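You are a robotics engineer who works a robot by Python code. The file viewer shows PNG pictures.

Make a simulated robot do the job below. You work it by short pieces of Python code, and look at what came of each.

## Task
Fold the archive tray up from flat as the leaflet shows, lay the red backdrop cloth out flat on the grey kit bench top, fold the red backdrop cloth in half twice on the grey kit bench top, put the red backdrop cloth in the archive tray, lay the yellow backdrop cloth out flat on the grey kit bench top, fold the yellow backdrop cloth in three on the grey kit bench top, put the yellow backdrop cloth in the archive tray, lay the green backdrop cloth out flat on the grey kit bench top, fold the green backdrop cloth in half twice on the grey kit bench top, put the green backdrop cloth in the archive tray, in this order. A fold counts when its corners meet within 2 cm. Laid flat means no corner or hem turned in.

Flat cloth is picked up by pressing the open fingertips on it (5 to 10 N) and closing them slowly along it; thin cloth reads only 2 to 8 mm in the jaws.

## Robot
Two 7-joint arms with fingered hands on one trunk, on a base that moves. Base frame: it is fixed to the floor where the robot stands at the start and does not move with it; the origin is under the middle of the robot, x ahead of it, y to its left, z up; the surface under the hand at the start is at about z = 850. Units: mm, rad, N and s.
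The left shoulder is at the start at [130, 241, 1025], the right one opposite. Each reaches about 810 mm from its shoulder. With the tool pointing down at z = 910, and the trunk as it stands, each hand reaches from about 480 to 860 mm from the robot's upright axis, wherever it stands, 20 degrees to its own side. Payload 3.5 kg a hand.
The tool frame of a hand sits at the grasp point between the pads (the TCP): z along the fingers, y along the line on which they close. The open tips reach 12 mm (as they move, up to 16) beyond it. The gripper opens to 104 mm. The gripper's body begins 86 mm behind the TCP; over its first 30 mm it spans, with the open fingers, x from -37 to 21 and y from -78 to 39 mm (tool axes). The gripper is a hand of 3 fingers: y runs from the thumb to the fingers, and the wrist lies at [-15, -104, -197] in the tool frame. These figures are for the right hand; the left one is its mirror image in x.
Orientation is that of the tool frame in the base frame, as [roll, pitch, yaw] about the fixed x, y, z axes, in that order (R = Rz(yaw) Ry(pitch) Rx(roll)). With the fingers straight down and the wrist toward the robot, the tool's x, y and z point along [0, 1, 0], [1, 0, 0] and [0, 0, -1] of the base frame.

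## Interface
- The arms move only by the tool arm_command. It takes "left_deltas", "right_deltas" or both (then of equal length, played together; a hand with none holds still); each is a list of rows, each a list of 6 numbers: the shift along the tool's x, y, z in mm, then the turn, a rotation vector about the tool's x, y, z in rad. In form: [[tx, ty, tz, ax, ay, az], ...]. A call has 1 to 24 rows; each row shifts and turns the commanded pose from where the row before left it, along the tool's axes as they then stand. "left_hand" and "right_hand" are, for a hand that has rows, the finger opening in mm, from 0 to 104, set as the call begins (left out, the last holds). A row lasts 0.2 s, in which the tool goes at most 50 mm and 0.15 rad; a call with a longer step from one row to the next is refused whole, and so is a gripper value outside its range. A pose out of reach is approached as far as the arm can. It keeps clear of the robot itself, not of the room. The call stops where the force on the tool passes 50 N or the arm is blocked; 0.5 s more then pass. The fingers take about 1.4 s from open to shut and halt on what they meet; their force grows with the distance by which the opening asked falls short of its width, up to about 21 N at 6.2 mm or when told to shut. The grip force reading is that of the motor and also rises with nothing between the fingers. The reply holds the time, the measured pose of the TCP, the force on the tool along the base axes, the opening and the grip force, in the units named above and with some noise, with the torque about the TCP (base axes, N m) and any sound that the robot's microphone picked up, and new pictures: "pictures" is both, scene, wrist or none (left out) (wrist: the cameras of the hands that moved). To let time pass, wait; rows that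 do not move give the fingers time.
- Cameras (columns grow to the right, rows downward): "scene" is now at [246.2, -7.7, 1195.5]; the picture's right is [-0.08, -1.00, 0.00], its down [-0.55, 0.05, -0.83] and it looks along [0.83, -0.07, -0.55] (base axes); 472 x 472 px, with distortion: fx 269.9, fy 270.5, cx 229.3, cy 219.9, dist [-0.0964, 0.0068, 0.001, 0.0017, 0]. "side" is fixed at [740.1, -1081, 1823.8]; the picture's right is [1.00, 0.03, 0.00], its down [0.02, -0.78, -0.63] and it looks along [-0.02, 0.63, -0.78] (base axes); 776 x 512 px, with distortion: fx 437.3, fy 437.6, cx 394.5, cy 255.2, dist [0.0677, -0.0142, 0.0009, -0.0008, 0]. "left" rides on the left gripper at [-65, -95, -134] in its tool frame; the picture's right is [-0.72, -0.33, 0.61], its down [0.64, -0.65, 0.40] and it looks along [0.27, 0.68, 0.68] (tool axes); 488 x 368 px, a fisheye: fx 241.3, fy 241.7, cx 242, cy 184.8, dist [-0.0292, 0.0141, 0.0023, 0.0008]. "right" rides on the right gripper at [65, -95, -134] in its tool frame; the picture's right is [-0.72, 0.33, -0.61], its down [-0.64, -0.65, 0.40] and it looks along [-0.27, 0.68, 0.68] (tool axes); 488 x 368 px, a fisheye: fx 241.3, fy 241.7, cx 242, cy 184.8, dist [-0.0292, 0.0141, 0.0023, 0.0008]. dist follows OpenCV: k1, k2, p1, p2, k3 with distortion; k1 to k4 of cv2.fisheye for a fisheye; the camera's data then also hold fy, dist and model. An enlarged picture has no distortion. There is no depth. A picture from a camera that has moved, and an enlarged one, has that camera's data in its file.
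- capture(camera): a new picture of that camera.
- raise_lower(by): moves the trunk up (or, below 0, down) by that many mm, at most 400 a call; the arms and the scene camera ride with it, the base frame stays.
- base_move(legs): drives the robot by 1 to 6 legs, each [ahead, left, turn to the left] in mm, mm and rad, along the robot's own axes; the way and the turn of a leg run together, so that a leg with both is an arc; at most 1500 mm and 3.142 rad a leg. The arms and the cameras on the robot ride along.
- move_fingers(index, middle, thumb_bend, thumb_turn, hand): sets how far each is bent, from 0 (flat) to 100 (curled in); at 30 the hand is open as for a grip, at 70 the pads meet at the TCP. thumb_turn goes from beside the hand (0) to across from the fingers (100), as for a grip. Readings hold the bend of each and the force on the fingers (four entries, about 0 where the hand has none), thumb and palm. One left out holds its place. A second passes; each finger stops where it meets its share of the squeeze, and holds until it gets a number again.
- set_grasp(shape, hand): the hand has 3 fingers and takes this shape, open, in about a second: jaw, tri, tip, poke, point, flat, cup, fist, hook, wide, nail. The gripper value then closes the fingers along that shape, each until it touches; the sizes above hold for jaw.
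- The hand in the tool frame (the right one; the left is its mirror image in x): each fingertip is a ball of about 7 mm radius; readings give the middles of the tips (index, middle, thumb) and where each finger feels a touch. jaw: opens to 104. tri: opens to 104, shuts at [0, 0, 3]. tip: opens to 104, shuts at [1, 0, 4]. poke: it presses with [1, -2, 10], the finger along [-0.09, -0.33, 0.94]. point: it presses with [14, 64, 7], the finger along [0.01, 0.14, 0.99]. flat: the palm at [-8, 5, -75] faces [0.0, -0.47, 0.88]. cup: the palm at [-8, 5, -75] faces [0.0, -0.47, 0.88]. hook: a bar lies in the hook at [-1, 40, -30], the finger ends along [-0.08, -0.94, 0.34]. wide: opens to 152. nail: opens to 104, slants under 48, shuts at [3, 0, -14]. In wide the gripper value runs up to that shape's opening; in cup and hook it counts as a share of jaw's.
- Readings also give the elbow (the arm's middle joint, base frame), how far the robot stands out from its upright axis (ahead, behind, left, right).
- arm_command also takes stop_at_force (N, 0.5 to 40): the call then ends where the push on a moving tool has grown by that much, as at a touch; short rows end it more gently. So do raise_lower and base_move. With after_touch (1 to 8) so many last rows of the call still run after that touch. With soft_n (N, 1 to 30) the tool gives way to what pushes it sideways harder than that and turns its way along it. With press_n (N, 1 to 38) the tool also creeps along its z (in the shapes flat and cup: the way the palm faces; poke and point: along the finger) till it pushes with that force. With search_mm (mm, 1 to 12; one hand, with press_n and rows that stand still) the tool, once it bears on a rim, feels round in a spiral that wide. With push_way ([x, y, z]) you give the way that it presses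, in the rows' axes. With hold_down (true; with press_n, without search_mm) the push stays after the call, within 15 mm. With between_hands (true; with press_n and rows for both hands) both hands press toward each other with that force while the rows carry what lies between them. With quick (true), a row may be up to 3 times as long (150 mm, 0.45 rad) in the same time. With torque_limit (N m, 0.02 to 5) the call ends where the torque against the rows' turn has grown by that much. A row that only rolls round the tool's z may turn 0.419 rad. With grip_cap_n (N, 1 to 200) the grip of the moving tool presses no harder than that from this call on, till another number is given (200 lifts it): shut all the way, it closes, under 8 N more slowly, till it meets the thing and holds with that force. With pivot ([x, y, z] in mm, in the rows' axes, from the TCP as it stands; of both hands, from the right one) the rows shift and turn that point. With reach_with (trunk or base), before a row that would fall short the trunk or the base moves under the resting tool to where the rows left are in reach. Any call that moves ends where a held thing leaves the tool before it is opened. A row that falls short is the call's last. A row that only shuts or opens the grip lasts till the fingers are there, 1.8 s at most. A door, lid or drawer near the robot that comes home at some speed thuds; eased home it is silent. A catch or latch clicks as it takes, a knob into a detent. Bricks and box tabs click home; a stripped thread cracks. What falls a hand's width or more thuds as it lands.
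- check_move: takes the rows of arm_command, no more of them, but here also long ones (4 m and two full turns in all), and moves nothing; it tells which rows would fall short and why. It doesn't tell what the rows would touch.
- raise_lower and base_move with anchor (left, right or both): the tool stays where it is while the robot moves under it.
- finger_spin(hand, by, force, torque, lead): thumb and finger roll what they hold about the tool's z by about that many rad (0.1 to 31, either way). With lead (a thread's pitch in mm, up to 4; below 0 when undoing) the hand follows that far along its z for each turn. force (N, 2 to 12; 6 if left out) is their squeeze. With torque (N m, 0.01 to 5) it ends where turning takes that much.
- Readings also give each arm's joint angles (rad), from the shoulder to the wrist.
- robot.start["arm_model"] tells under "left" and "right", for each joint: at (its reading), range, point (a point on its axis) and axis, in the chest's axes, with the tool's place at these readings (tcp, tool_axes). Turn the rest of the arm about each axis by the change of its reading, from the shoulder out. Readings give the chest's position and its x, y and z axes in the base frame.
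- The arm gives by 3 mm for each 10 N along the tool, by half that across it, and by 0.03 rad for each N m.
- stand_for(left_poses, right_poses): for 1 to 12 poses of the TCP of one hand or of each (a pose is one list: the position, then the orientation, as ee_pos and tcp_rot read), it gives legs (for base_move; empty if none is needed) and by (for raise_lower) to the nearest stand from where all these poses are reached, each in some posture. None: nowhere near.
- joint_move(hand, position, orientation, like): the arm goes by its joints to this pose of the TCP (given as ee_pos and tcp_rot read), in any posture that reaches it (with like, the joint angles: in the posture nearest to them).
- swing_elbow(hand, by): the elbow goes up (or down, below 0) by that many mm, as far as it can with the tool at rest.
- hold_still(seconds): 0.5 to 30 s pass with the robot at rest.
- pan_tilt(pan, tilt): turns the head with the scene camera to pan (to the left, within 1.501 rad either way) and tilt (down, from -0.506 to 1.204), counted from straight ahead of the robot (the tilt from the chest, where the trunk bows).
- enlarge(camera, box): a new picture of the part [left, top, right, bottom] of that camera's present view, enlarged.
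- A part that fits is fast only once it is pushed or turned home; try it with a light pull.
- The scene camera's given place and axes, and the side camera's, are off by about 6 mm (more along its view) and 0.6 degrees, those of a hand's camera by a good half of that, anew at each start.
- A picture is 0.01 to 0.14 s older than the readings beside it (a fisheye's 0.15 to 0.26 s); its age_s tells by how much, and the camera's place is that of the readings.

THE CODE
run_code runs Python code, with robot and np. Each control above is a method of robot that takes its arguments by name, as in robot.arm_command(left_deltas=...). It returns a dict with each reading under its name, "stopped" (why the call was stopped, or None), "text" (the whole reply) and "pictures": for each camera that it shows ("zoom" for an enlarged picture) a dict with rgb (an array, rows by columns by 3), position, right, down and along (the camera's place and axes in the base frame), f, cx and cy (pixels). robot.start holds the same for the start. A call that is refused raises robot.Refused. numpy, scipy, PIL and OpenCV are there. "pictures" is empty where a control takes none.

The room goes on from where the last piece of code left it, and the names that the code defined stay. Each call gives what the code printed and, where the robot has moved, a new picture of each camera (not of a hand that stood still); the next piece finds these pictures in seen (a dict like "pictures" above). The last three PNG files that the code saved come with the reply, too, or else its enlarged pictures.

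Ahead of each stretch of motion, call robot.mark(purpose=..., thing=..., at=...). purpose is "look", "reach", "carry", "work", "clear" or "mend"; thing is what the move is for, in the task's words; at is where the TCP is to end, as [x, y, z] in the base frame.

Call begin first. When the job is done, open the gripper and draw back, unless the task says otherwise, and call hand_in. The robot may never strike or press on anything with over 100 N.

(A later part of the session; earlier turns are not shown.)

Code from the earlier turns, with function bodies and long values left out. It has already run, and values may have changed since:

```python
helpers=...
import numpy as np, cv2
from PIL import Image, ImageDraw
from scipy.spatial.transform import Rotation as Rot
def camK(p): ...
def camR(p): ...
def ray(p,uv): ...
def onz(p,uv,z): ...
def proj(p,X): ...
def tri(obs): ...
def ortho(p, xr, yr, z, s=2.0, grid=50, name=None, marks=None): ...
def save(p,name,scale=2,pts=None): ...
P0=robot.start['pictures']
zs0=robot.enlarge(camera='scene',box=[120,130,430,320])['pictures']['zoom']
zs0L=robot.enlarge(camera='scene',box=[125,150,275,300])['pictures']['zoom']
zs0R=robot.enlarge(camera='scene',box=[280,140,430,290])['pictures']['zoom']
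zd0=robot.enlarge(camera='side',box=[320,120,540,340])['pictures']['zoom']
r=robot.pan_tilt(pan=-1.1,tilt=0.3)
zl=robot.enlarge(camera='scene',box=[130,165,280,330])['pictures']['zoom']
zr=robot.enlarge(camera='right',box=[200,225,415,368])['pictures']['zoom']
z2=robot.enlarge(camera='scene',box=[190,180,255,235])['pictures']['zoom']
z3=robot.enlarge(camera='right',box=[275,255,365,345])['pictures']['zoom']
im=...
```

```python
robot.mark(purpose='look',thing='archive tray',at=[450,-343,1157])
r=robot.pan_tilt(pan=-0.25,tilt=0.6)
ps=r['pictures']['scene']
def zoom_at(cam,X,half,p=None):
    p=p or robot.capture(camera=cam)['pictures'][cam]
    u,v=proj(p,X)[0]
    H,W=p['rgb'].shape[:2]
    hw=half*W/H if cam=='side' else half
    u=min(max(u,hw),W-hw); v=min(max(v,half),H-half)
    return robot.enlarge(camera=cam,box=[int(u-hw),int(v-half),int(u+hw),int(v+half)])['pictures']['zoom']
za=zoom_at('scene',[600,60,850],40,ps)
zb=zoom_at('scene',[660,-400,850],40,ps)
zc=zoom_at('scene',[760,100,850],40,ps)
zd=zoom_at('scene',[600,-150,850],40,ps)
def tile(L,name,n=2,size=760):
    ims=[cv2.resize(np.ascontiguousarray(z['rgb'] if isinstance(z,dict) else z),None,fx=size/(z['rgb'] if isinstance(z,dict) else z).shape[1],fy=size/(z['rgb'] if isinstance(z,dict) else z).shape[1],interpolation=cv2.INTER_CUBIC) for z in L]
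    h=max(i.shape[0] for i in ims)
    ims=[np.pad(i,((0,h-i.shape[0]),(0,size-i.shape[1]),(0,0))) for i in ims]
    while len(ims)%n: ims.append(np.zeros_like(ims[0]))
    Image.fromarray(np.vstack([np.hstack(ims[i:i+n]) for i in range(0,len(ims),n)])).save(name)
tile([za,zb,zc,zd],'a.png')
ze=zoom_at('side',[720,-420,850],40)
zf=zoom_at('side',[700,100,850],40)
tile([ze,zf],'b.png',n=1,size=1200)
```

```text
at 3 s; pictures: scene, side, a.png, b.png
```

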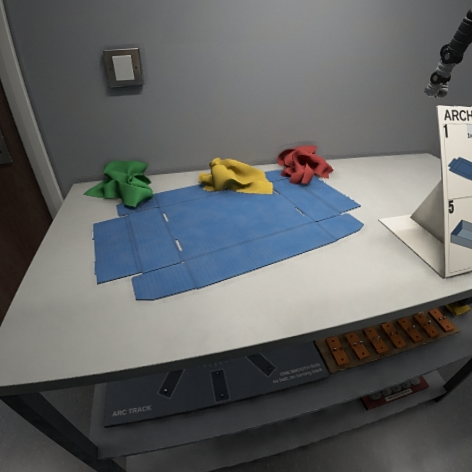

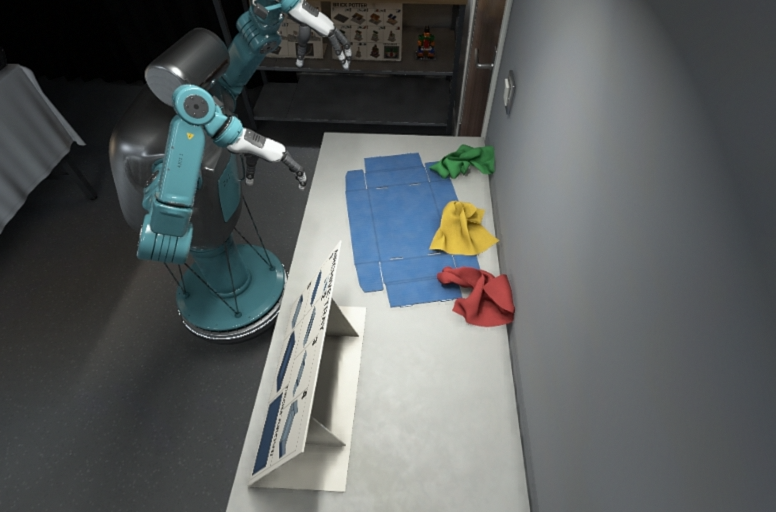

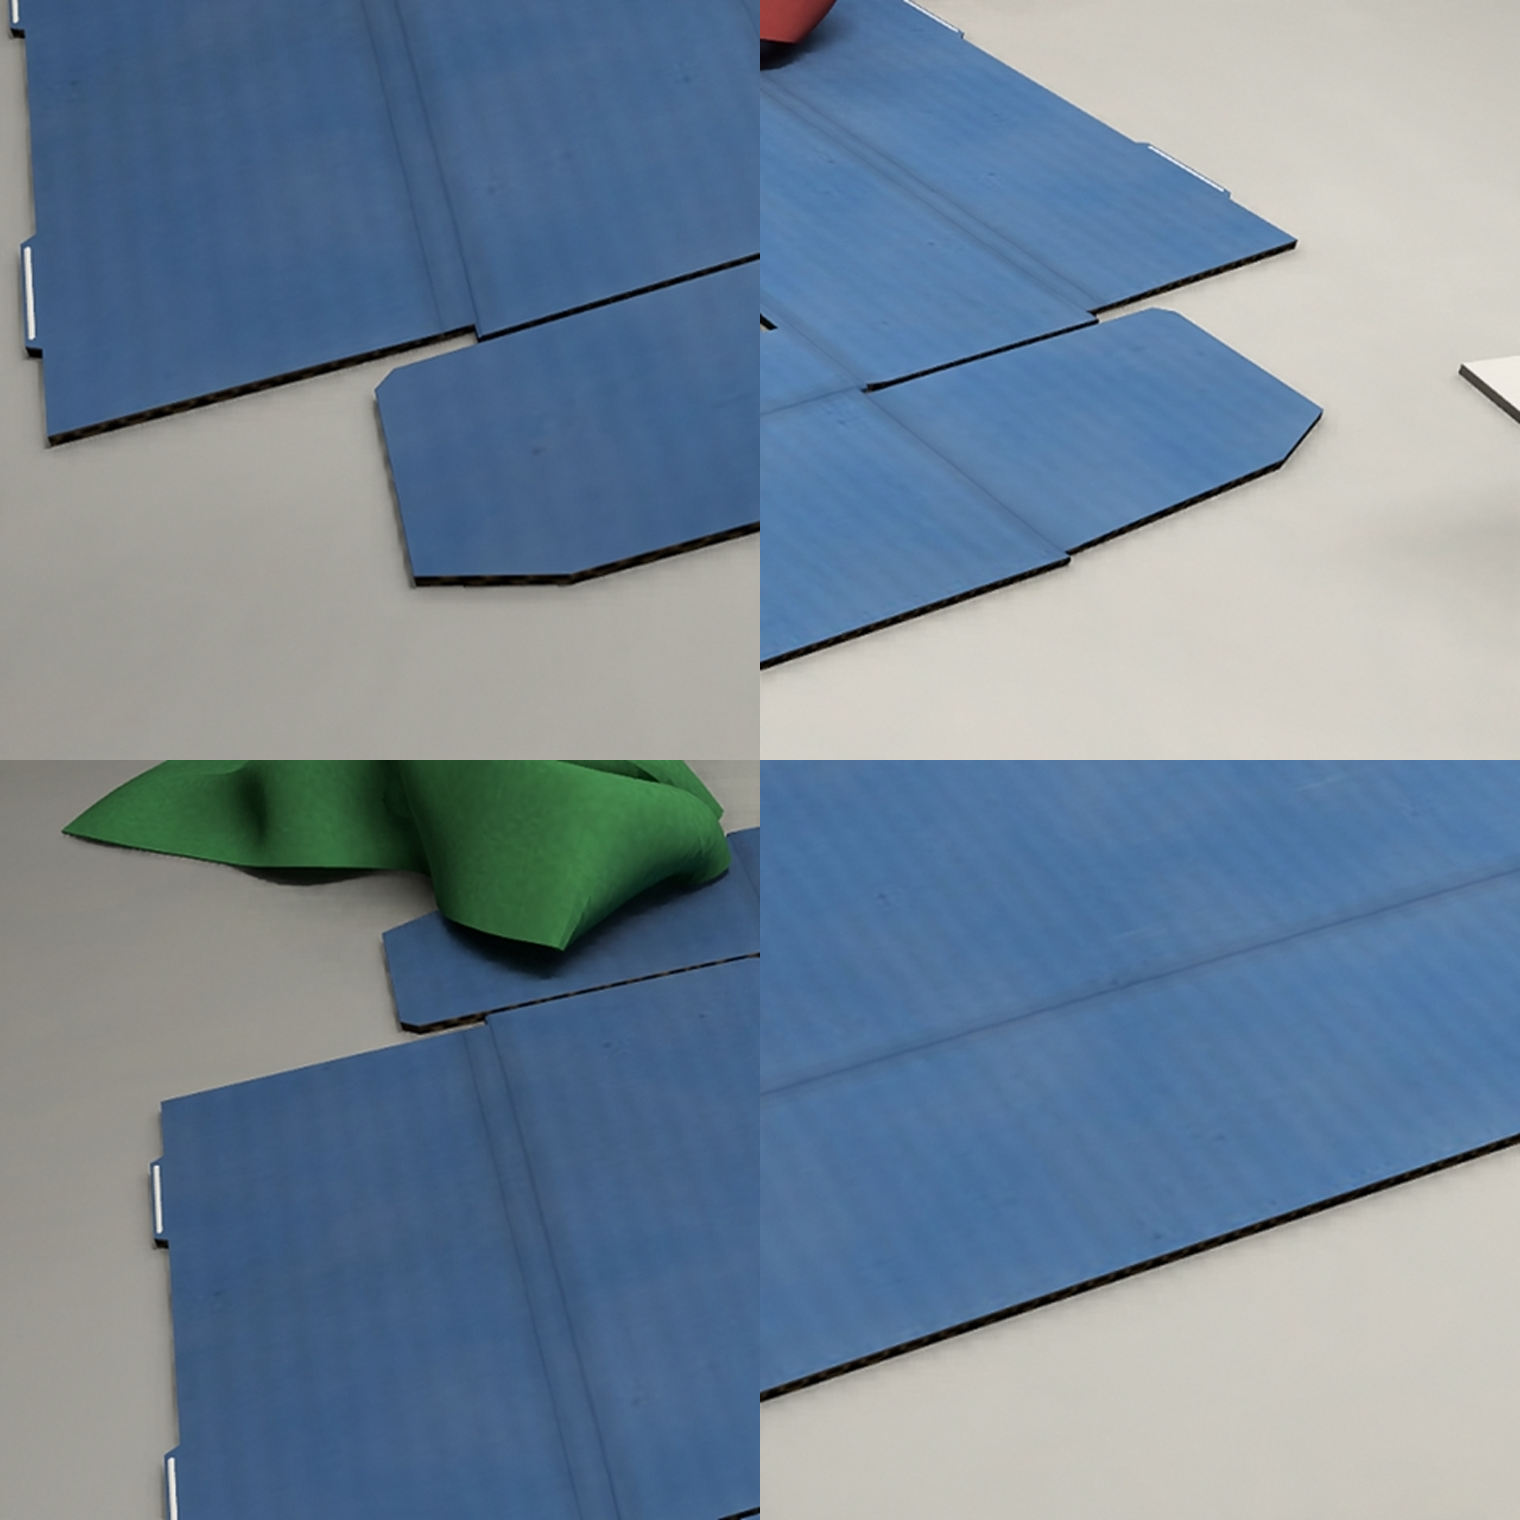

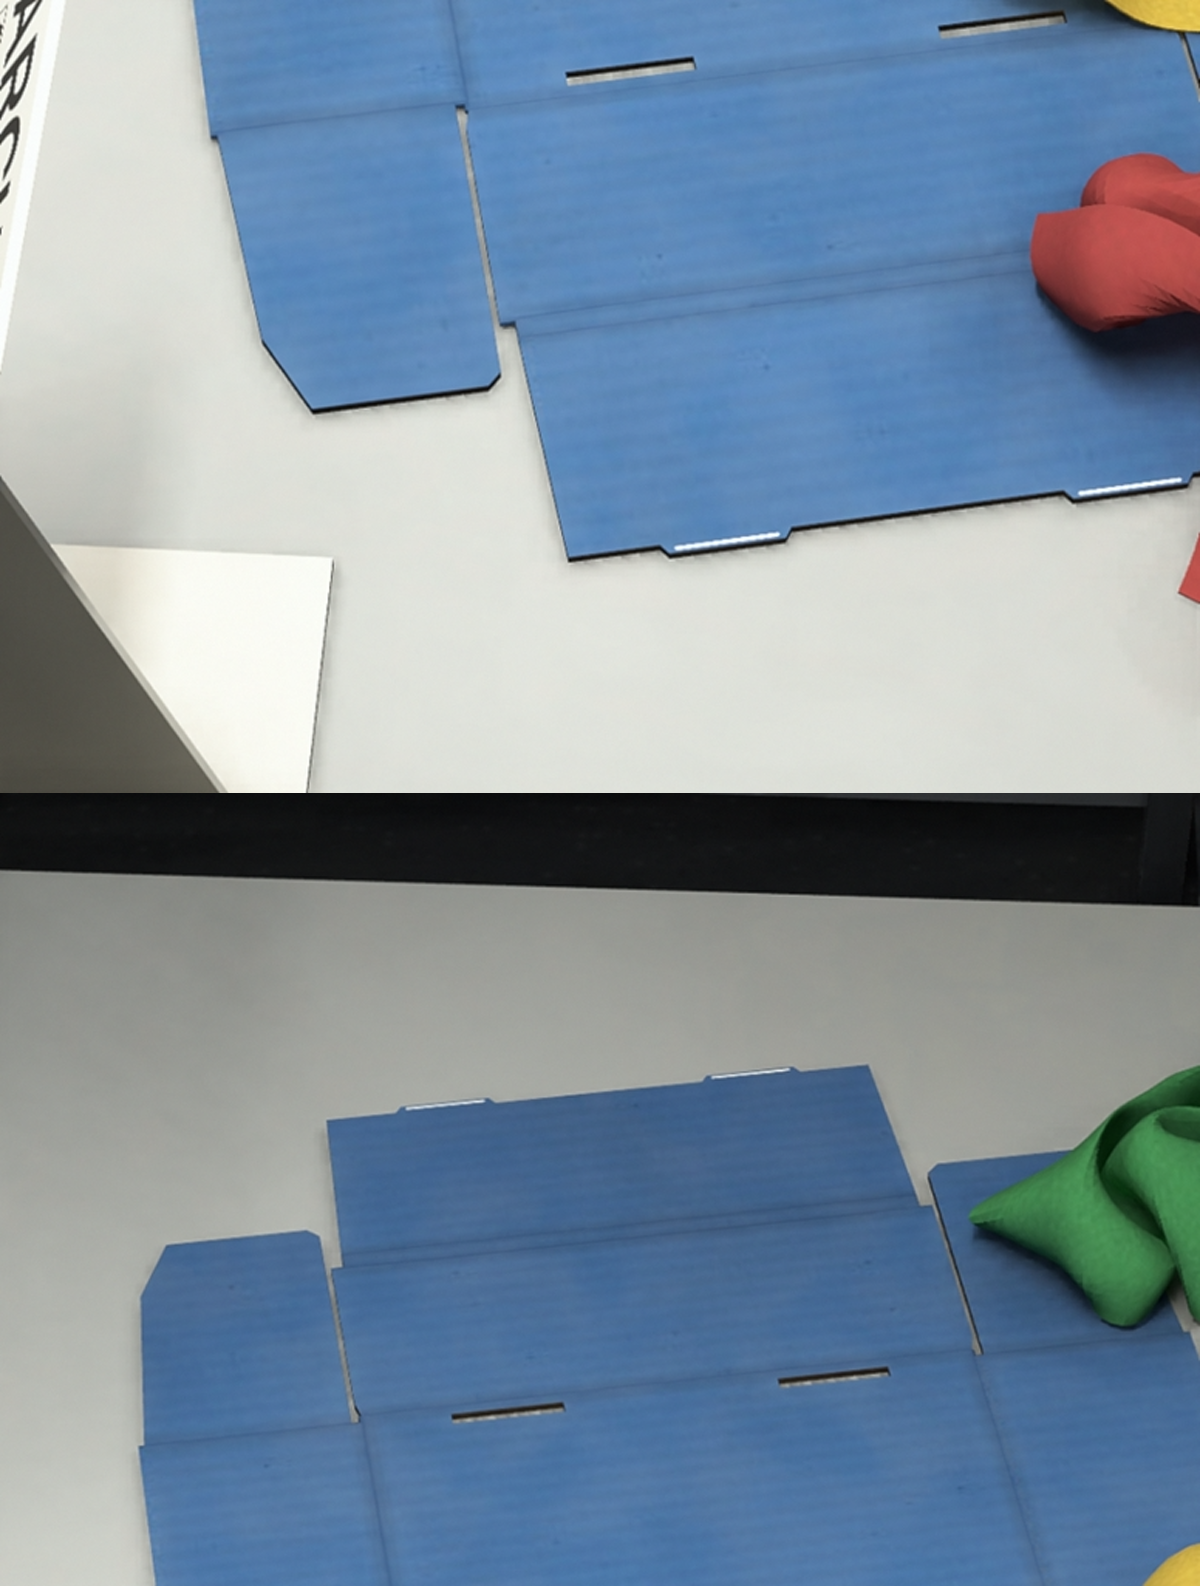

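```python
kin = r'''
from scipy.optimize import least_squares
AM=robot.start['arm_model']
def fk_chest(h,q):
    m=AM[h]; T=np.eye(4); pts=[]
    for i in range(7):
        a=np.array(m['axis'][i]);a=a/np.linalg.norm(a);p=np.array(m['point'][i])
        pts.append(T[:3,:3]@p+T[:3,3])
        R=Rot.from_rotvec(a*(q[i]-m['at'][i])).as_matrix();A=np.eye(4);A[:3,:3]=R;A[:3,3]=p-R@p
        T=T@A
    return T[:3,:3]@np.array(m['tcp'])+T[:3,3], T[:3,:3]@np.array(m['tool_axes']).T, np.array(pts)
def chest(r): return np.array(r['chest position'],float), np.array(r['chest axes'],float).T
def fk(h,q,C):
    p,R,pts=fk_chest(h,q); return C[0]+C[1]@p, C[1]@R, C[0]+pts@C[1].T
def ik(h,p,R,C,q0,w=0.02,margin=0.03):
    rg=np.array(AM[h]['range']);lo=rg[:,0]+margin;hi=rg[:,1]-margin
    q0=np.clip(np.array(q0,float),lo+1e-4,hi-1e-4)
    def f(q):
        pp,RR,_=fk(h,q,C)
        return np.r_[(pp-p)/100,Rot.from_matrix(RR@R.T).as_rotvec()*2,w*(q-q0)]
    s=least_squares(f,q0,bounds=(lo,hi));e=f(s.x)
    return s.x,np.linalg.norm(e[:3])*100,np.linalg.norm(e[3:6])/2
R0=np.array([[0,1,0],[1,0,0],[0,0,-1.]])
def Rz(d): return Rot.from_euler('z',d,degrees=True).as_matrix()
def Ry(d): return Rot.from_euler('y',d,degrees=True).as_matrix()
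def Rx(d): return Rot.from_euler('x',d,degrees=True).as_matrix()
def ori(yaw=0,fwd=0,side=0):
    # yaw: turn to the left; fwd: tips lean toward the finger side (away from the wrist); side: tips lean to the left
    return Rz(yaw)@Ry(-fwd)@Rx(side)@R0
def rpy(R): return Rot.from_matrix(R).as_euler('xyz').tolist()
S={'r':robot.start}
def pose(h,r=None):
    r=r or S['r']; return np.array(r[h+'_ee_pos'],float), Rot.from_euler('xyz',r[h+'_tcp_rot']).as_matrix()
def tips(h,r=None):
    r=r or S['r']; p,R=pose(h,r); return p+np.array(r[h+'_fingertips'])@R.T
def make_path(start,wps,v=40,w=0.12,rnd=30,ease=True):
    # dense path through waypoints (pos,R), corners rounded; returns list of poses for the rows and the nominal count
    P=[start]+[(np.array(p,float),R) for p,R in wps]
    seg=[]
    for a,b in zip(P[:-1],P[1:]):
        seg.append(max(np.linalg.norm(b[0]-a[0])/v,np.linalg.norm(Rot.from_matrix(a[1].T@b[1]).as_rotvec())/w,1e-6))
    cum=np.r_[0,np.cumsum(seg)]
    def at(s):
        s=min(max(s,0),cum[-1]);i=min(np.searchsorted(cum,s,side='right')-1,len(seg)-1);t=(s-cum[i])/seg[i]
        a,b=P[i],P[i+1]
        return a[0]+(b[0]-a[0])*t, a[1]@Rot.from_rotvec(Rot.from_matrix(a[1].T@b[1]).as_rotvec()*t).as_matrix()
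    def sm(s):
        hw=min(rnd/v,s,cum[-1]-s)
        if hw<=1e-6 or len(P)==2: return at(s)
        L=[at(s+hw*k) for k in np.linspace(-1,1,7)]
        return np.mean([l[0] for l in L],0), Rot.from_matrix([l[1] for l in L]).mean().as_matrix()
    return sm,cum[-1]
def prof(n,ease=True):
    wt=np.ones(n)
    if ease and n>=4: wt[0]=0.5;wt[-1]=0.4
    if ease and n>=8: wt[1]=0.85;wt[-2]=0.75
    return np.cumsum(wt)/wt.sum(),wt.sum()
def to_rows(start,poses):
    rows=[];p,R=start
    for q,Q in poses:
        rows.append([float(x) for x in np.r_[R.T@(q-p),Rot.from_matrix(R.T@Q).as_rotvec()]]);p,R=q,Q
    return rows
def plan(L=None,R=None,v=40,w=0.12,rnd=30,ease=True,n=None,start=None):
    F={}
    st={h:(start or {}).get(h) or pose(h) for h in ('left','right')}
    for h,wps in (('left',L),('right',R)):
        if wps: F[h]=make_path(st[h],wps,v,w,rnd)
    T=max(f[1] for f in F.values())
    if n is None:
        n=max(1,int(np.ceil(T-1e-6)))
        while prof(n,ease)[1]<T-1e-6: n+=1
    fr=prof(n,ease)[0]
    return {h:to_rows(st[h],[f[0](x*f[1]) for x in fr]) for h,f in F.items()}
def show(r=None,hands=('left','right'),extra=False):
    r=r or S['r']
    print('t',r['t'],'stopped:',r['stopped'],'base',r['robot x, y, heading'])
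    for h in hands:
        p,R=pose(h,r)
        print(' ',h,p,'z',np.round(R[:,2],2),'y',np.round(R[:,1],2),'F',r[h+'_contact_force'],'w',r[h+'_width'],'g',r[h+'_grasp_force'],'ff',r[h+'_finger forces'])
        if extra: print('    q',r[h+'_joint angles'],'elbow',r[h+'_elbow'],'tips',np.round(tips(h,r),1).tolist())
    for k,v in r.items():
        if k not in robot.start and k!='pictures': print('  ',k,':',v)
    known=[k+':' for k in r]
    for line in r['text'].split('\n'):
        if not any(line.startswith(k) for k in known): print('  |',line)
LOG=[]
def do(r):
    S['r']=r; LOG.append({k:v for k,v in r.items() if k!='pictures'}); return r
def run(rows,lh=None,rh=None,still=0,**kw):
    rows={h:list(v)+[[0.]*6]*still for h,v in rows.items()}
    n=len(next(iter(rows.values())));k=int(np.ceil(n/24));m=int(np.ceil(n/k))
    for i in range(0,n,m):
        a={h+'_deltas':v[i:i+m] for h,v in rows.items()}
        if i==0:
            if lh is not None:a['left_hand']=lh
            if rh is not None:a['right_hand']=rh
        k2=dict(kw)
        if i+m<n: k2.pop('pictures',None)
        r=do(robot.arm_command(**a,**k2))
        if r['stopped']: break
    return r
def check(rows):
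    n=len(next(iter(rows.values())))
    if n>24:
        out={}
        for h,v in rows.items():
            p,R=np.zeros(3),np.eye(3);ps=[]
            for x in v:
                p=p+R@np.array(x[:3]);R=R@Rot.from_rotvec(x[3:]).as_matrix();ps.append((p,R))
            idx=np.unique(np.round(np.linspace(0,n-1,24)).astype(int))
            out[h]=to_rows((np.zeros(3),np.eye(3)),[ps[i] for i in idx])
        rows=out
    return robot.check_move(**{h+'_deltas':v for h,v in rows.items()})['text']
def go(L=None,R=None,lh=None,rh=None,v=40,w=0.12,rnd=30,ease=True,n=None,start=None,still=0,quiet=False,**kw):
    r=run(plan(L,R,v,w,rnd,ease,n,start),lh,rh,still,**kw)
    if not quiet: show(r,[h for h,x in (('left',L),('right',R)) if x])
    return r
def cap(c): return robot.capture(camera=c)['pictures'][c]
'''
open('kin.py','w').write(kin); exec(kin)
np.set_printoptions(precision=1,suppress=True,linewidth=160)
do(r)
C=chest(robot.start)
for h in ('left','right'): print(fk(h,robot.start[h+'_joint angles'],C))
# blank corner points from the zoomed pictures
pts={'nearL inner corner':(za,(48,437)),'ear outer':(za,(414,576)),'ear chamf':(za,(570,573)),'endwall nearL':(za,(478,337)),'inner step':(za,(473,326)),
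'nearR inner corner':(zb,(1296-760,240)),'earR':(zb,(1322-760,408)),'wall R corner':(zb,(1069-760,557)),'floor nearR':(zb,(863-760,389)),'endwall nearR':(zb,(1097-760,318)),
'farL inner corner':(zc,(162,1102-760)),'endwall farL':(zc,(486,1019-760)),'farL ear':(zc,(383,933-760))}
for k,(z,uv) in pts.items():
    s=z['rgb'].shape[1]/760
    print(k,onz(z,(np.array(uv)+.5)*s-.5,853)[0])
print(check(plan(R=[([700,-150,900],ori())])))
print(robot.stand_for(right_poses=[[930,-150,900]+rpy(ori(0,20))],left_poses=[[720,-50,865]+rpy(ori(-20)),[560,100,865]+rpy(ori(-20))]))
```

```text
(array([ 527.9,   -9.1, 1253.3]), array([[-0.,  1., -0.],
       [ 1.,  0.,  0.],
       [ 0., -0., -1.]]), array([[ 130.5,  173. , 1024.6],
       [ 130.5,  240. , 1024.6],
       [ 193.9,  225. , 1087.5],
       [ 327.9,  166.4, 1242.4],
       [ 374.4,  125.8, 1312.7],
       [ 423.6,    5.8, 1450.6],
       [ 456.7,    5.9, 1406.6]]))
(array([ 452.1, -343.7, 1156.9]), array([[-0.,  1., -0.],
       [ 1.,  0., -0.],
       [-0., -0., -1.]]), array([[ 130.5, -174. , 1024.6],
       [ 130.5, -241. , 1024.6],
       [ 163.7, -321.5, 1049.3],
       [ 252. , -497.4, 1130.7],
       [ 291.2, -468.5, 1210.7],
       [ 347.6, -358.6, 1354.1],
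       [ 380.8, -358.7, 1310.2]]))
nearL inner corner [596.9 120.7 853. ]
ear outer [547.   53.5 853. ]
ear chamf [540.9  27.  853. ]
endwall nearL [603.6  43.5 853. ]
inner step [606.9  44.5 853. ]
nearR inner corner [ 707.2 -478.9  853. ]
earR [ 637.2 -434.2  853. ]
wall R corner [ 601.  -341.2  853. ]
floor nearR [ 672.1 -329.6  853. ]
endwall nearR [ 686.2 -404.2  853. ]
farL inner corner [787.4 155.8 853. ]
endwall farL [806.8  80.8 853. ]
farL ear [858.7 110.8 853. ]
every row is in reach
right fingertips at the last pose, as now bent (base frame): [[759.0, -144.0, 896.0], [760.0, -161.0, 895.0], [642.0, -150.0, 897.0]]
{'stopped': None, 'text': 'legs: [[150.0, -75.0, 0.0], [0.0, 0.0, 0.262]]\nby: 0.0', 'legs': [[150.0, -75.0, 0.0], [0.0, 0.0, 0.262]], 'by': 0.0, 'pictures': {}}
at 3 s; pictures: scene, side
```

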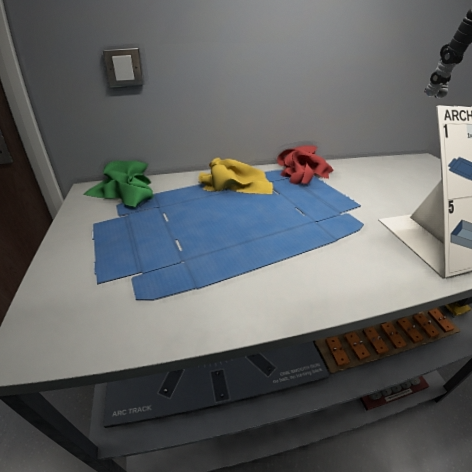

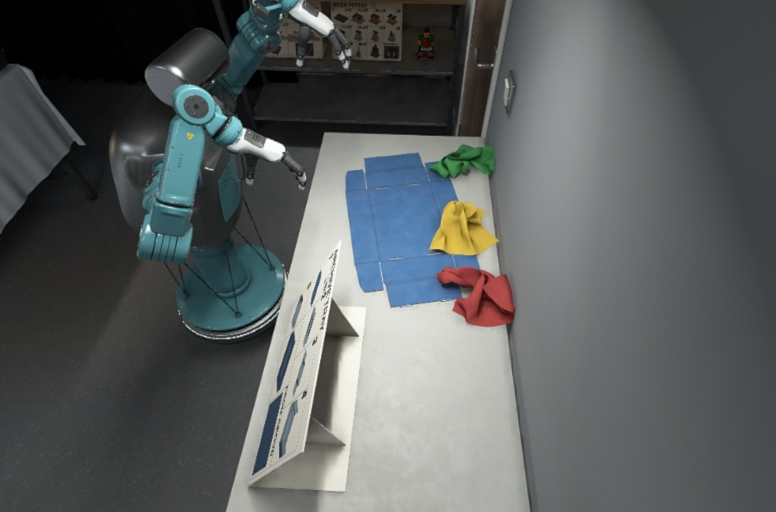

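```python
robot.mark(purpose='reach',thing='archive tray',at=[528,-8,1254])
r=do(robot.raise_lower(by=270,anchor='both'))
show(extra=True)
for k in ['trunk travel left (down, up)','stands out','chest position','chest axes','head pan, tilt']: print(k,r[k])
print(cap('scene')['position'])
```

```text
t 7.9 stopped: None base [0.0, -0.2, 0.002]
  left [ 527.5   -8.3 1252.1] z [-0. -0. -1.] y [ 1.  0. -0.] F [0.3, 0.5, -0.1] w 103.8 g 0.1 ff [0.0, 0.0, 0.0, 0.0, 0.1, 0.1]
    q [1.785, 0.14, -1.253, 1.454, 1.049, -1.726, 1.194] elbow [342.0, 255.4, 1352.9] tips [[585.8, -13.7, 1249.2], [586.7, 2.7, 1248.6], [468.8, -7.5, 1250.3]]
  right [ 452.1 -343.  1156.1] z [ 0.  0. -1.] y [1. 0. 0.] F [-0.6, 0.6, -0.4] w 103.6 g 0.0 ff [0.0, 0.0, 0.1, 0.0, 0.1, 0.0]
    q [1.82, 1.37, -1.573, 2.135, 1.237, -1.241, 0.82] elbow [131.0, -529.5, 1315.7] tips [[509.9, -337.5, 1153.0], [510.6, -353.9, 1152.3], [393.4, -343.2, 1153.5]]
trunk travel left (down, up) [-395.0, 359.0]
stands out [604.0, 240.0, 322.0, 595.0]
chest position [23.8, 0.6, 1299.0]
chest axes [[0.9979, 0.0, -0.0653], [0.0, 1.0, 0.0], [0.0653, 0.0, 0.9979]]
head pan, tilt [-0.248, 0.6]
[ 130.8  -22.9 1469.4]
at 8 s; pictures: scene, side
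```

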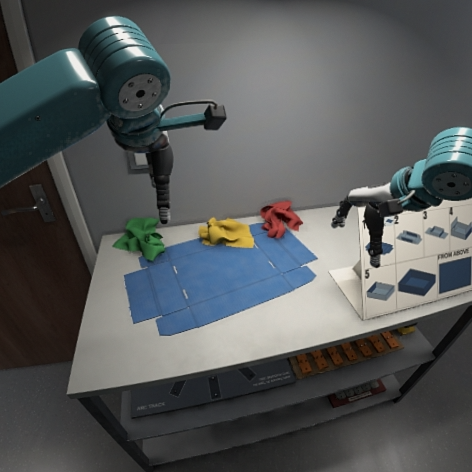

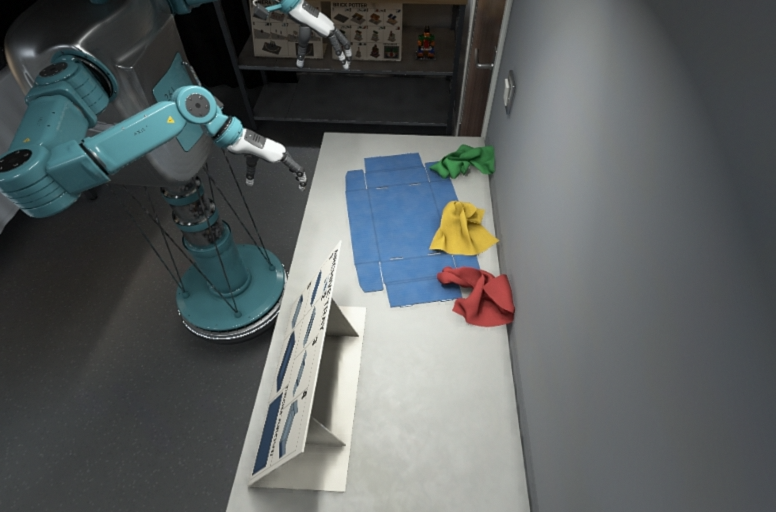

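```python
ps=cap('scene');pd=cap('side')
cl={'g':[940,120,880],'y':[920,-200,880],'r':[940,-440,880]}
ZS={k:zoom_at('scene',v,40,ps) for k,v in cl.items()}
ZD={k:zoom_at('side',v,42,pd) for k,v in cl.items()}
for k,n in zip('gyr','abc'):
    im=np.hstack([cv2.resize(ZS[k]['rgb'],(768,768),interpolation=cv2.INTER_CUBIC),cv2.resize(ZD[k]['rgb'][:,132:644],(768,768),interpolation=cv2.INTER_CUBIC)])
    Image.fromarray(im).save(n+'.png')
print(ZD['g']['rgb'].shape)
```

```text
(513, 776, 3)
at 8 s; pictures: a.png, b.png, c.png
```

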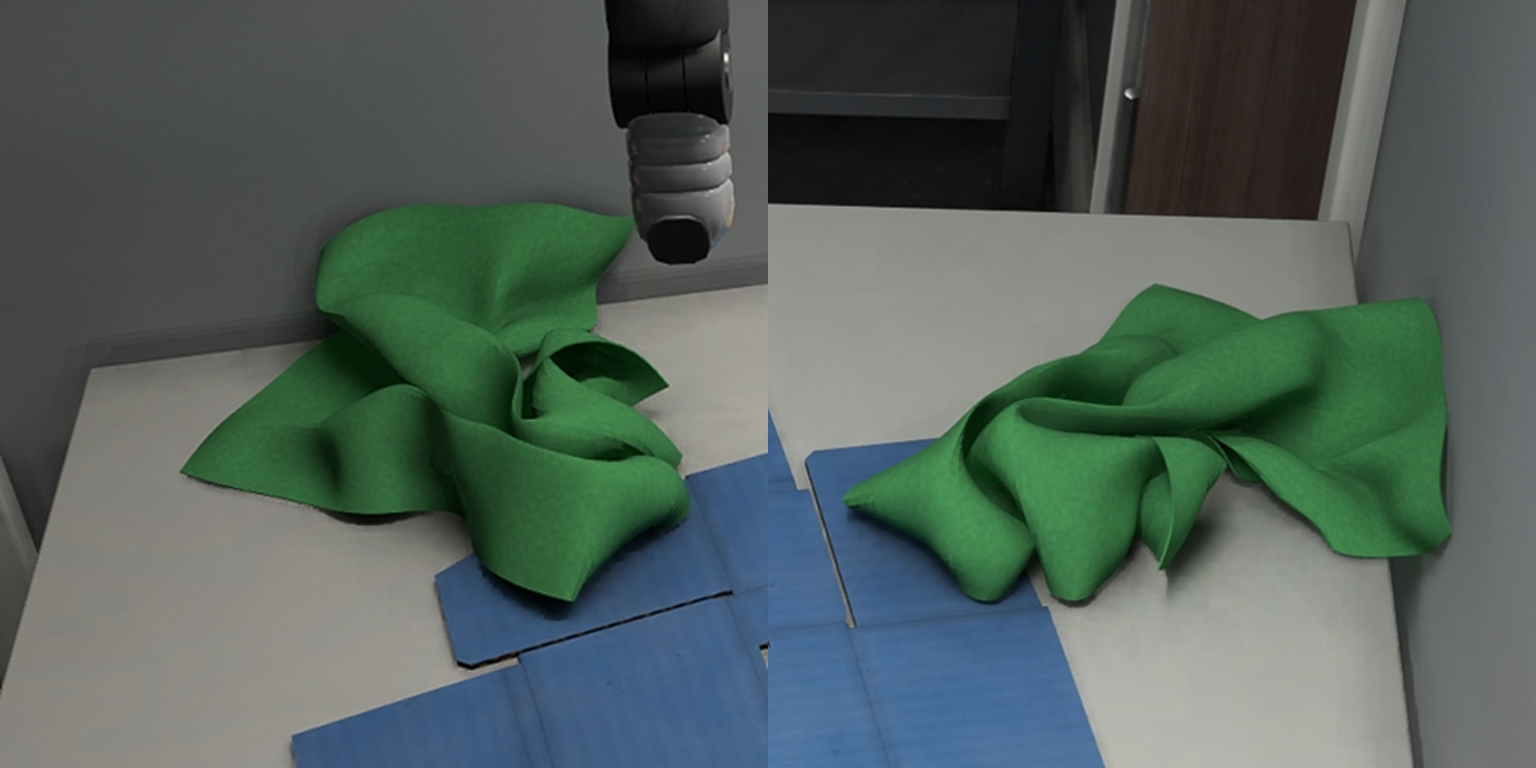

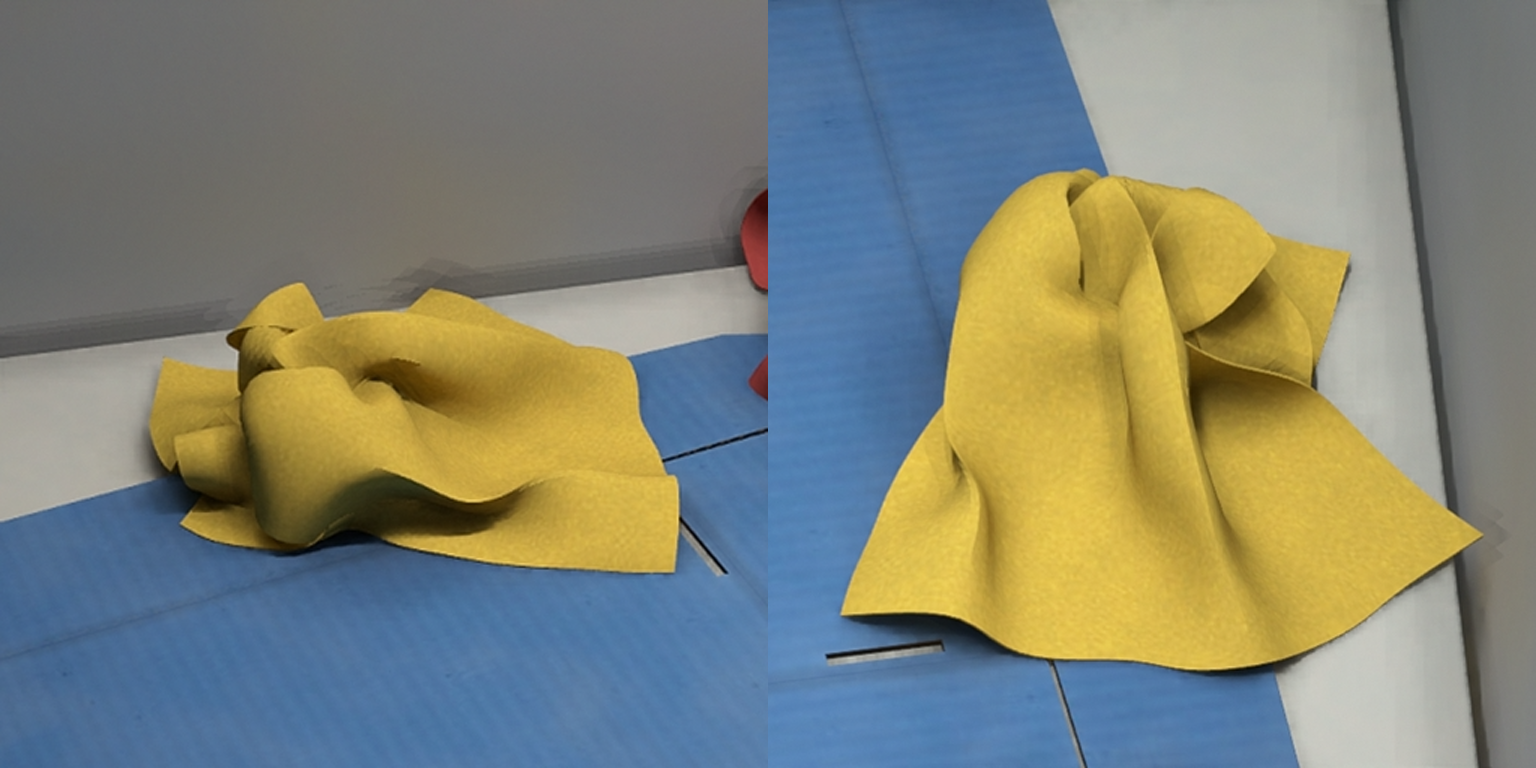

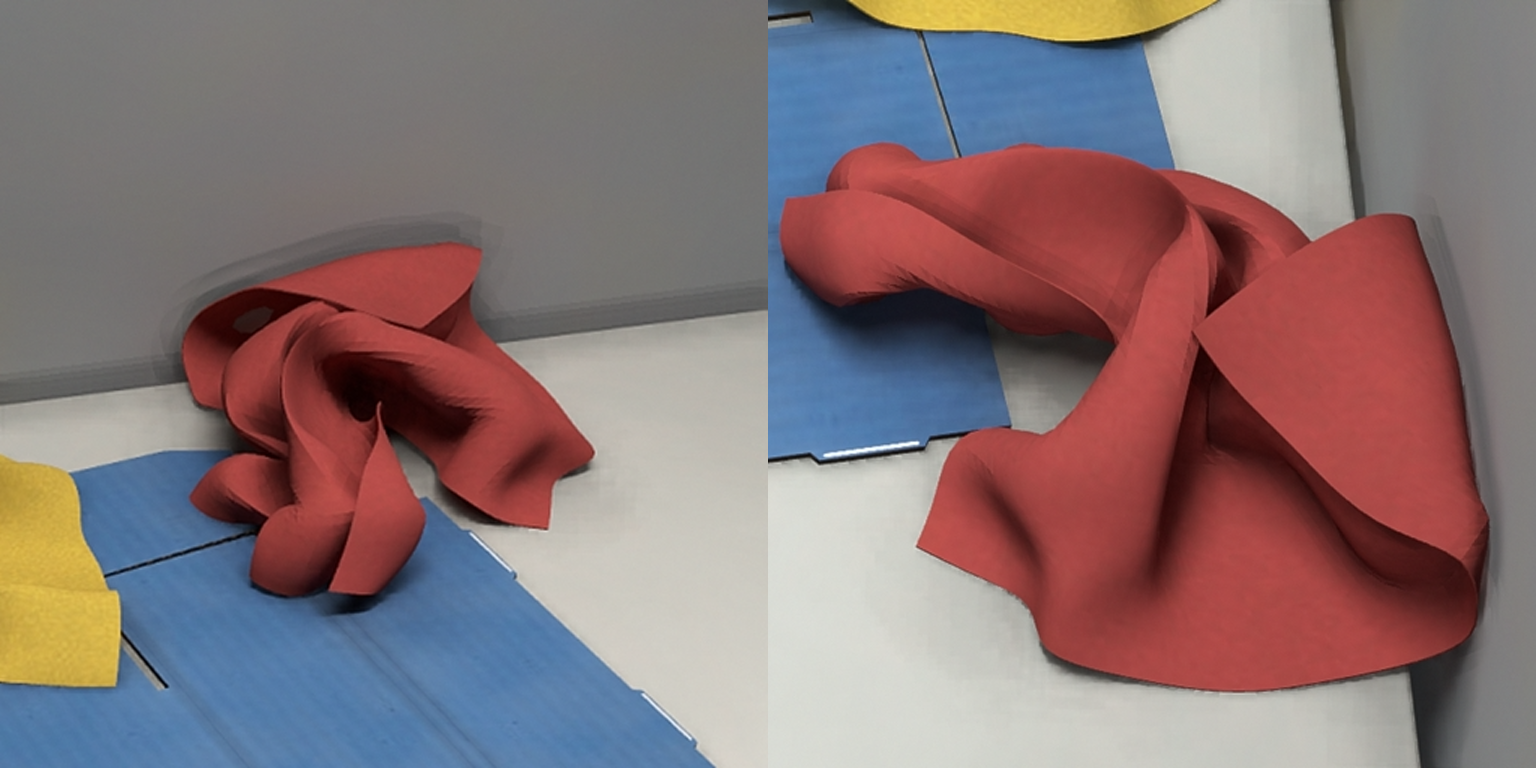

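```python
pl=cap('left');pr=cap('right')
views=[('scene',zs0L),('scene',zs0R),('scene',za),('scene',zb),('scene',zc),('side',zd0),('side',ze),('side',zf),
 ('scene',zoom_at('scene',[700,40,850],60,ps)),('scene',zoom_at('scene',[750,-330,850],60,ps)),
 ('left',zoom_at('left',[700,40,850],70,pl)),('left',zoom_at('left',[750,-330,850],60,pl)),
 ('right',zoom_at('right',[700,40,850],50,pr)),('right',zoom_at('right',[730,-330,850],70,pr))]
calib=r'''
CORR={c:np.zeros(6) for c in ('scene','side','left','right')}
def corr(p,c,base=None):
    # c: offset (mm) and rotation vector (mrad) in the axes of the unzoomed camera
    B=camR(base if base is not None else p.get('base',p))
    q=dict(p);dR=Rot.from_rotvec(B.T@np.array(c[3:])/1000).as_matrix()
    q['position']=np.array(p['position'],float)+B.T@np.array(c[:3])
    for k in ('right','down','along'): q[k]=dR@np.array(p[k],float)
    return q
def blue(im):
    f=im.astype(np.float32)+4
    return (f[...,2]-f[...,0])
def outline(g):
    a,b,H,aw,E,eb,et,c1,c2,He,be,bi,Hi=g
    segs=[]
    for su in (1,-1):
        for sv in (1,-1):
            for p,q in [((0,b+H),(aw-2,b+H)),((aw+3,b+et),(aw+E-c1,b+et)),((aw+E-c1,b+et),(aw+E,b+et-c2)),((aw+E,b+et-c2),(aw+E,b+eb+4)),
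                        ((a+He+6,bi),(a+He+Hi,bi)),((a+He+Hi,bi),(a+He+Hi,74)),((a+He+Hi,32),(a+He+Hi,0))]:
                p=np.array(p)*[su,sv];q=np.array(q)*[su,sv];d=q-p;n=np.array([-d[1],d[0]])/np.linalg.norm(d)*su*sv
                segs.append((p,q,n))
    return segs
def b2w(ps,uv,z):
    # ps: x,y,heading(deg); u to the left, v away
    uv=np.array(uv,float).reshape(-1,2);t=np.radians(ps[2])
    ev=np.array([np.cos(t),np.sin(t)]);eu=np.array([-np.sin(t),np.cos(t)])
    return np.c_[np.array(ps[:2])+uv[:,:1]*eu+uv[:,1:]*ev,np.full(len(uv),z)]
from scipy.ndimage import map_coordinates
def edge_obs(p,segs,bp,z,rng=8):
    B=blue(p['rgb']);Hh,Ww=B.shape;out=[]
    for i,(a,b,n) in enumerate(segs):
        Ls=np.linalg.norm(b-a)
        for t in np.linspace(0.15,0.85,max(2,int(Ls/15))):
            m=a+(b-a)*t;s=np.linspace(-rng,rng,81)
            uv=proj(p,b2w(bp,m+s[:,None]*n,z))
            if uv.min()<2 or uv[:,0].max()>Ww-3 or uv[:,1].max()>Hh-3: continue
            pr_=map_coordinates(B,[uv[:,1],uv[:,0]],order=1)
            hi=np.median(pr_[:6]);lo=np.median(pr_[-6:])
            if hi<35 or lo>15 or lo<-25: continue
            th=(hi+max(lo,0))/2;k=np.argmax(pr_<th)
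            if k==0: continue
            f=(pr_[k-1]-th)/(pr_[k-1]-pr_[k]);out.append((i,uv[k-1]+(uv[k]-uv[k-1])*f))
    return out
'''
open('calib.py','w').write(calib);exec(calib)
bases={2:None}
basecam=[P0['scene'],P0['scene']]+[r0 for r0 in [None]*3]+[pd]*3+[ps]*2+[pl]*2+[pr]*2
# unzoomed axes of the low head pose at pan -0.25, tilt 0.6
def headaxes(pan,tilt):
    R=Rz(np.degrees(pan))@Ry(np.degrees(tilt));return {'right':R@[0,-1,0],'down':R@[0,0,-1],'along':R@[1,0,0]}
print(headaxes(-0.082,0.586),ps['along'],za['along'])
for i in (2,3,4): basecam[i]=headaxes(-0.248,0.6)
g=np.array([154,104,73,151,97,3,70,28,10,75,103,96,81.]);bp=np.array([750,-160,10.3]);zt=853.
CORR['side'][:3]=0
init={'scene':np.array([747,-166,10.4]),'side':np.array([750,-152,10.2]),'left':bp,'right':bp}
ims=[]
for (c,p) in [views[8],views[9],views[10],views[11],views[12],views[13]]:
    im=p['rgb'].copy()
    for a,b,n in outline(g):
        uv=proj(p,b2w(init[c],[a,b],zt)); cv2.line(im,tuple(np.round(uv[0]).astype(int).tolist()),tuple(np.round(uv[1]).astype(int).tolist()),(255,0,255),1)
    ims.append(im)
tile(ims,'a.png',3,560)
```

```text
{'right': array([-0.1, -1. ,  0. ]), 'down': array([-0.6,  0. , -0.8]), 'along': array([ 0.8, -0.1, -0.6])} [ 0.8 -0.2 -0.6] [ 0.8 -0.2 -0.6]
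at 8 s; pictures: a.png
```

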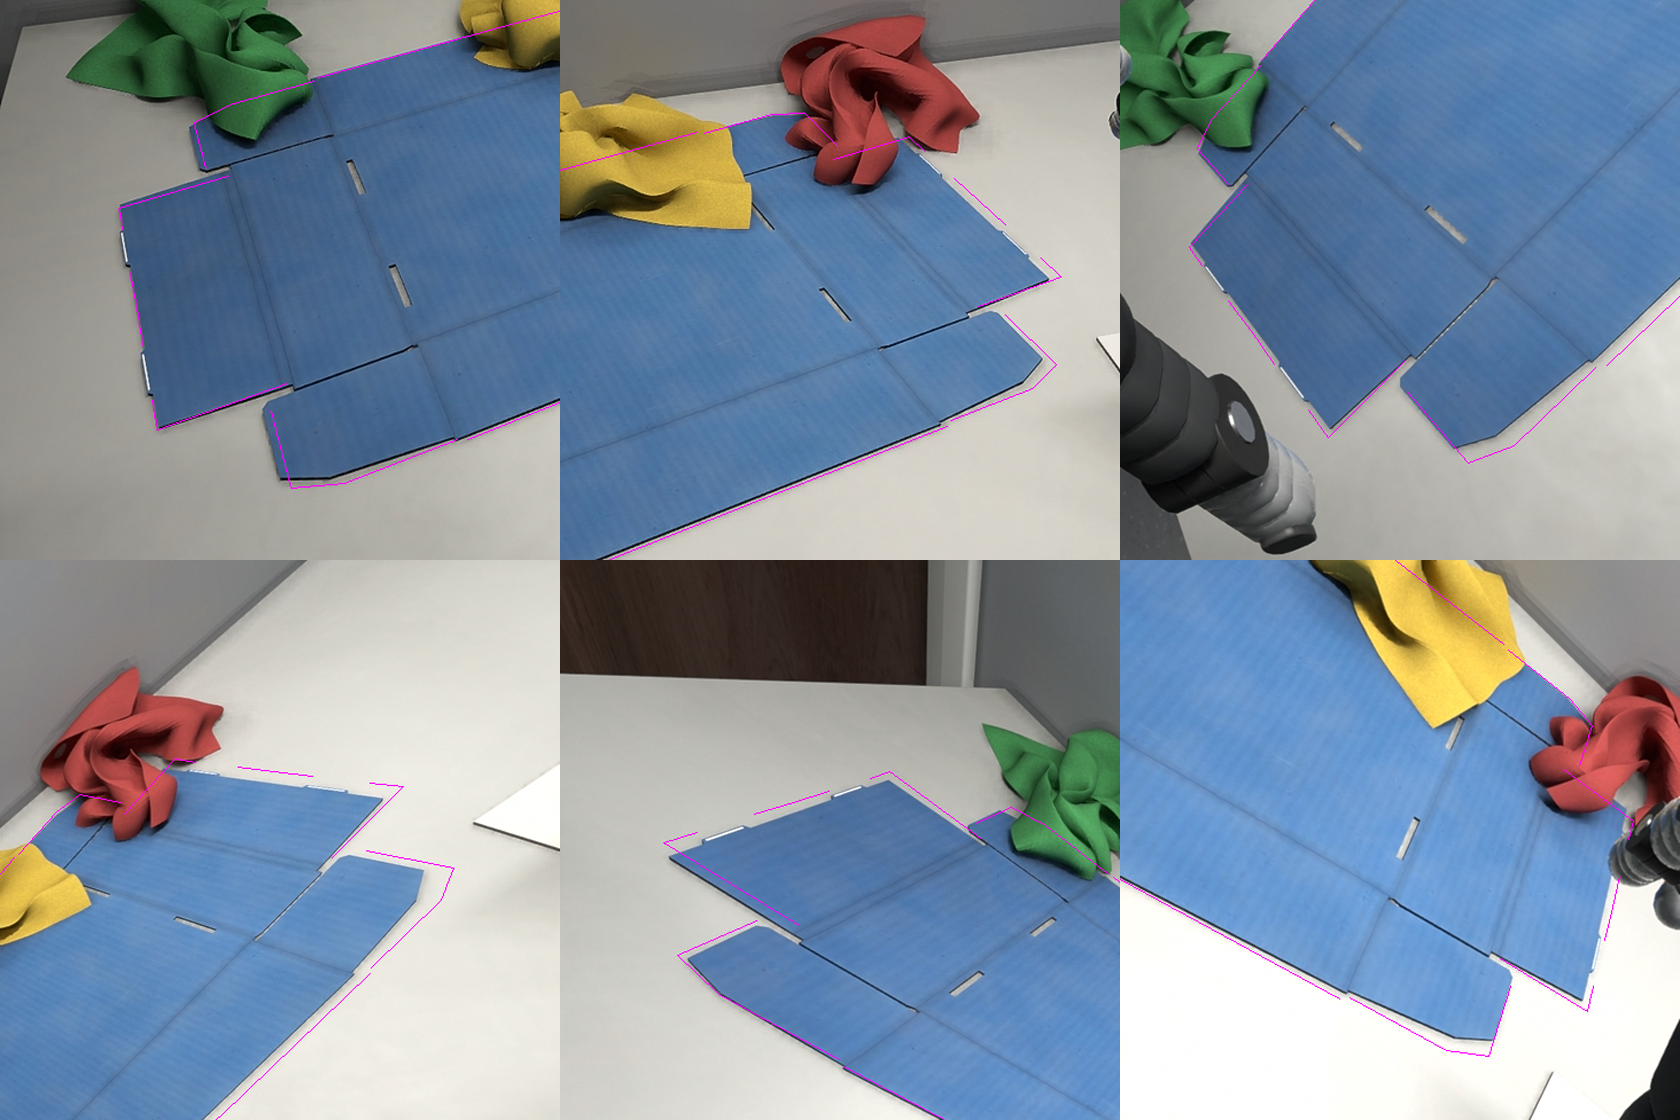

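```python
def outline(g):
    a,b,H,aw,E,eb,et,c1,c2,He,be,bi,Hi,et2=g
    segs=[]
    for su in (1,-1):
        for sv in (1,-1):
            for p,q in [((0,b+H),(aw-2,b+H)),((aw+3,b+et),(aw+E-c1,b+et2)),((aw+E-c1,b+et2),(aw+E,b+et2-c2)),((aw+E,b+et2-c2),(aw+E,b+eb+5)),
                        ((aw+E+5,bi),(a+He+Hi,bi)),((a+He+Hi,bi),(a+He+Hi,76)),((a+He+Hi,30),(a+He+Hi,0))]:
                p=np.array(p,float)*[su,sv];q=np.array(q,float)*[su,sv];d=q-p;n=np.array([-d[1],d[0]])/np.linalg.norm(d)*su*sv
                segs.append((p,q,n))
    return segs
g=np.array([154,104,73,152,97,3,70,27,10,75,103,97,80.,67])
def resid_view(p,obs,segs,bp,z):
    if not obs: return np.zeros(0)
    W=onz(p,[o[1] for o in obs],z)[:,:2]-bp[:2];t=np.radians(bp[2])
    uv=np.c_[W@[-np.sin(t),np.cos(t)],W@[np.cos(t),np.sin(t)]]
    return np.array([(uv[j]-segs[o[0]][0])@segs[o[0]][2] for j,o in enumerate(obs)])
def fit_pose(p,bp,z,segs,rngs=(16,8,4)):
    bp=np.array(bp,float)
    for rg in rngs:
        obs=edge_obs(p,segs,bp,z,rg);b0=bp.copy()
        bp=least_squares(lambda x:np.r_[resid_view(p,obs,segs,x,z),0.05*(x-b0)],bp,loss='soft_l1').x
    return bp,obs
OB=[]
for c,p in views:
    b_,obs=fit_pose(p,init[c],zt,outline(g));OB.append(obs)
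    print(c,b_,len(obs),np.std(resid_view(p,obs,outline(g),b_,zt)).round(2))
names=['scene','side','left','right'];sig={'scene':[4,4,7,7,7,7],'side':[4,4,7,7,7,7],'left':[2,2,4,4,4,4],'right':[2,2,4,4,4,4]}
free=[2,4,6,7,8,11,12,13]
def unpack(x):
    gg=g.copy();gg[free]=x[4:4+len(free)];cs={n:x[4+len(free)+6*i:10+len(free)+6*i] for i,n in enumerate(names)};return x[:3],x[3],gg,cs
def F(x):
    b_,z,gg,cs=unpack(x);sg=outline(gg);R=[]
    for (c,p),obs,bc in zip(views,OB,basecam): R.append(resid_view(corr(p,cs[c],bc),obs,sg,b_,z)/1.0)
    for n in names:R.append(cs[n]/np.array(sig[n]))
    R.append([(z-853)/5]);R.append((gg-g)/5)
    return np.concatenate(R)
x=np.r_[bp,853,g[free],np.zeros(24)]
for it in range(3):
    x=least_squares(F,x,loss='soft_l1').x;b_,z_,gg,cs=unpack(x)
    OB=[edge_obs(corr(p,cs[c],bc),outline(gg),b_,z_,4) for (c,p),bc in zip(views,basecam)]
print(b_,z_,gg,cs)
for (c,p),obs,bc in zip(views,OB,basecam): print(c,len(obs),np.std(resid_view(corr(p,cs[c],bc),obs,outline(gg),b_,z_)).round(2))
```

```text
scene [ 747.7 -165.3   10.2] 40 1.14
scene [ 747.7 -158.3   10.3] 37 0.85
scene [ 751.8 -159.6   11.4] 10 0.86
scene [ 747.7 -158.6   10.3] 23 1.0
scene [ 753.5 -164.4   11.4] 13 1.03
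side [ 752.6 -152.6   10.5] 75 1.06
side [ 751.9 -150.3   10.6] 20 1.24
side [ 754.3 -154.2   10.8] 29 1.07
scene [ 748.3 -164.9   10.2] 40 1.24
scene [ 749.  -157.8   10.3] 38 0.92
left [ 759.8 -161.    11.6] 26 0.96
left [ 755.6 -146.9    9.9] 27 0.69
right [ 755.2 -164.5   12.6] 24 1.0
right [ 750.8 -153.5   11.2] 34 1.22
[ 749.1 -158.4   10.6] 851.7747803940456 [154.  104.   70.4 152.   95.2   3.   68.2  24.8  11.   75.  103.   96.8  75.   63.6] {'scene': array([-3.3, -2. ,  4.4, -4.2, -0.7, -3. ]), 'side': array([ 0.9, -2.3,  1.4, -5.2, -2.4,  0.7]), 'left': array([ 0.6, -0.1, -6.2, -2.3,  2.4, -0.9]), 'right': array([-0.4,  0.8, -0.4, -5.5, -2.5, 13.4])}
scene 38 0.28
scene 36 0.28
scene 15 0.3
scene 22 0.22
scene 12 0.33
side 72 0.28
side 20 0.26
side 28 0.34
scene 39 0.27
scene 37 0.25
left 34 0.29
left 33 0.25
right 28 0.3
right 33 0.35
at 8 s; pictures: none, as the robot has not moved
```

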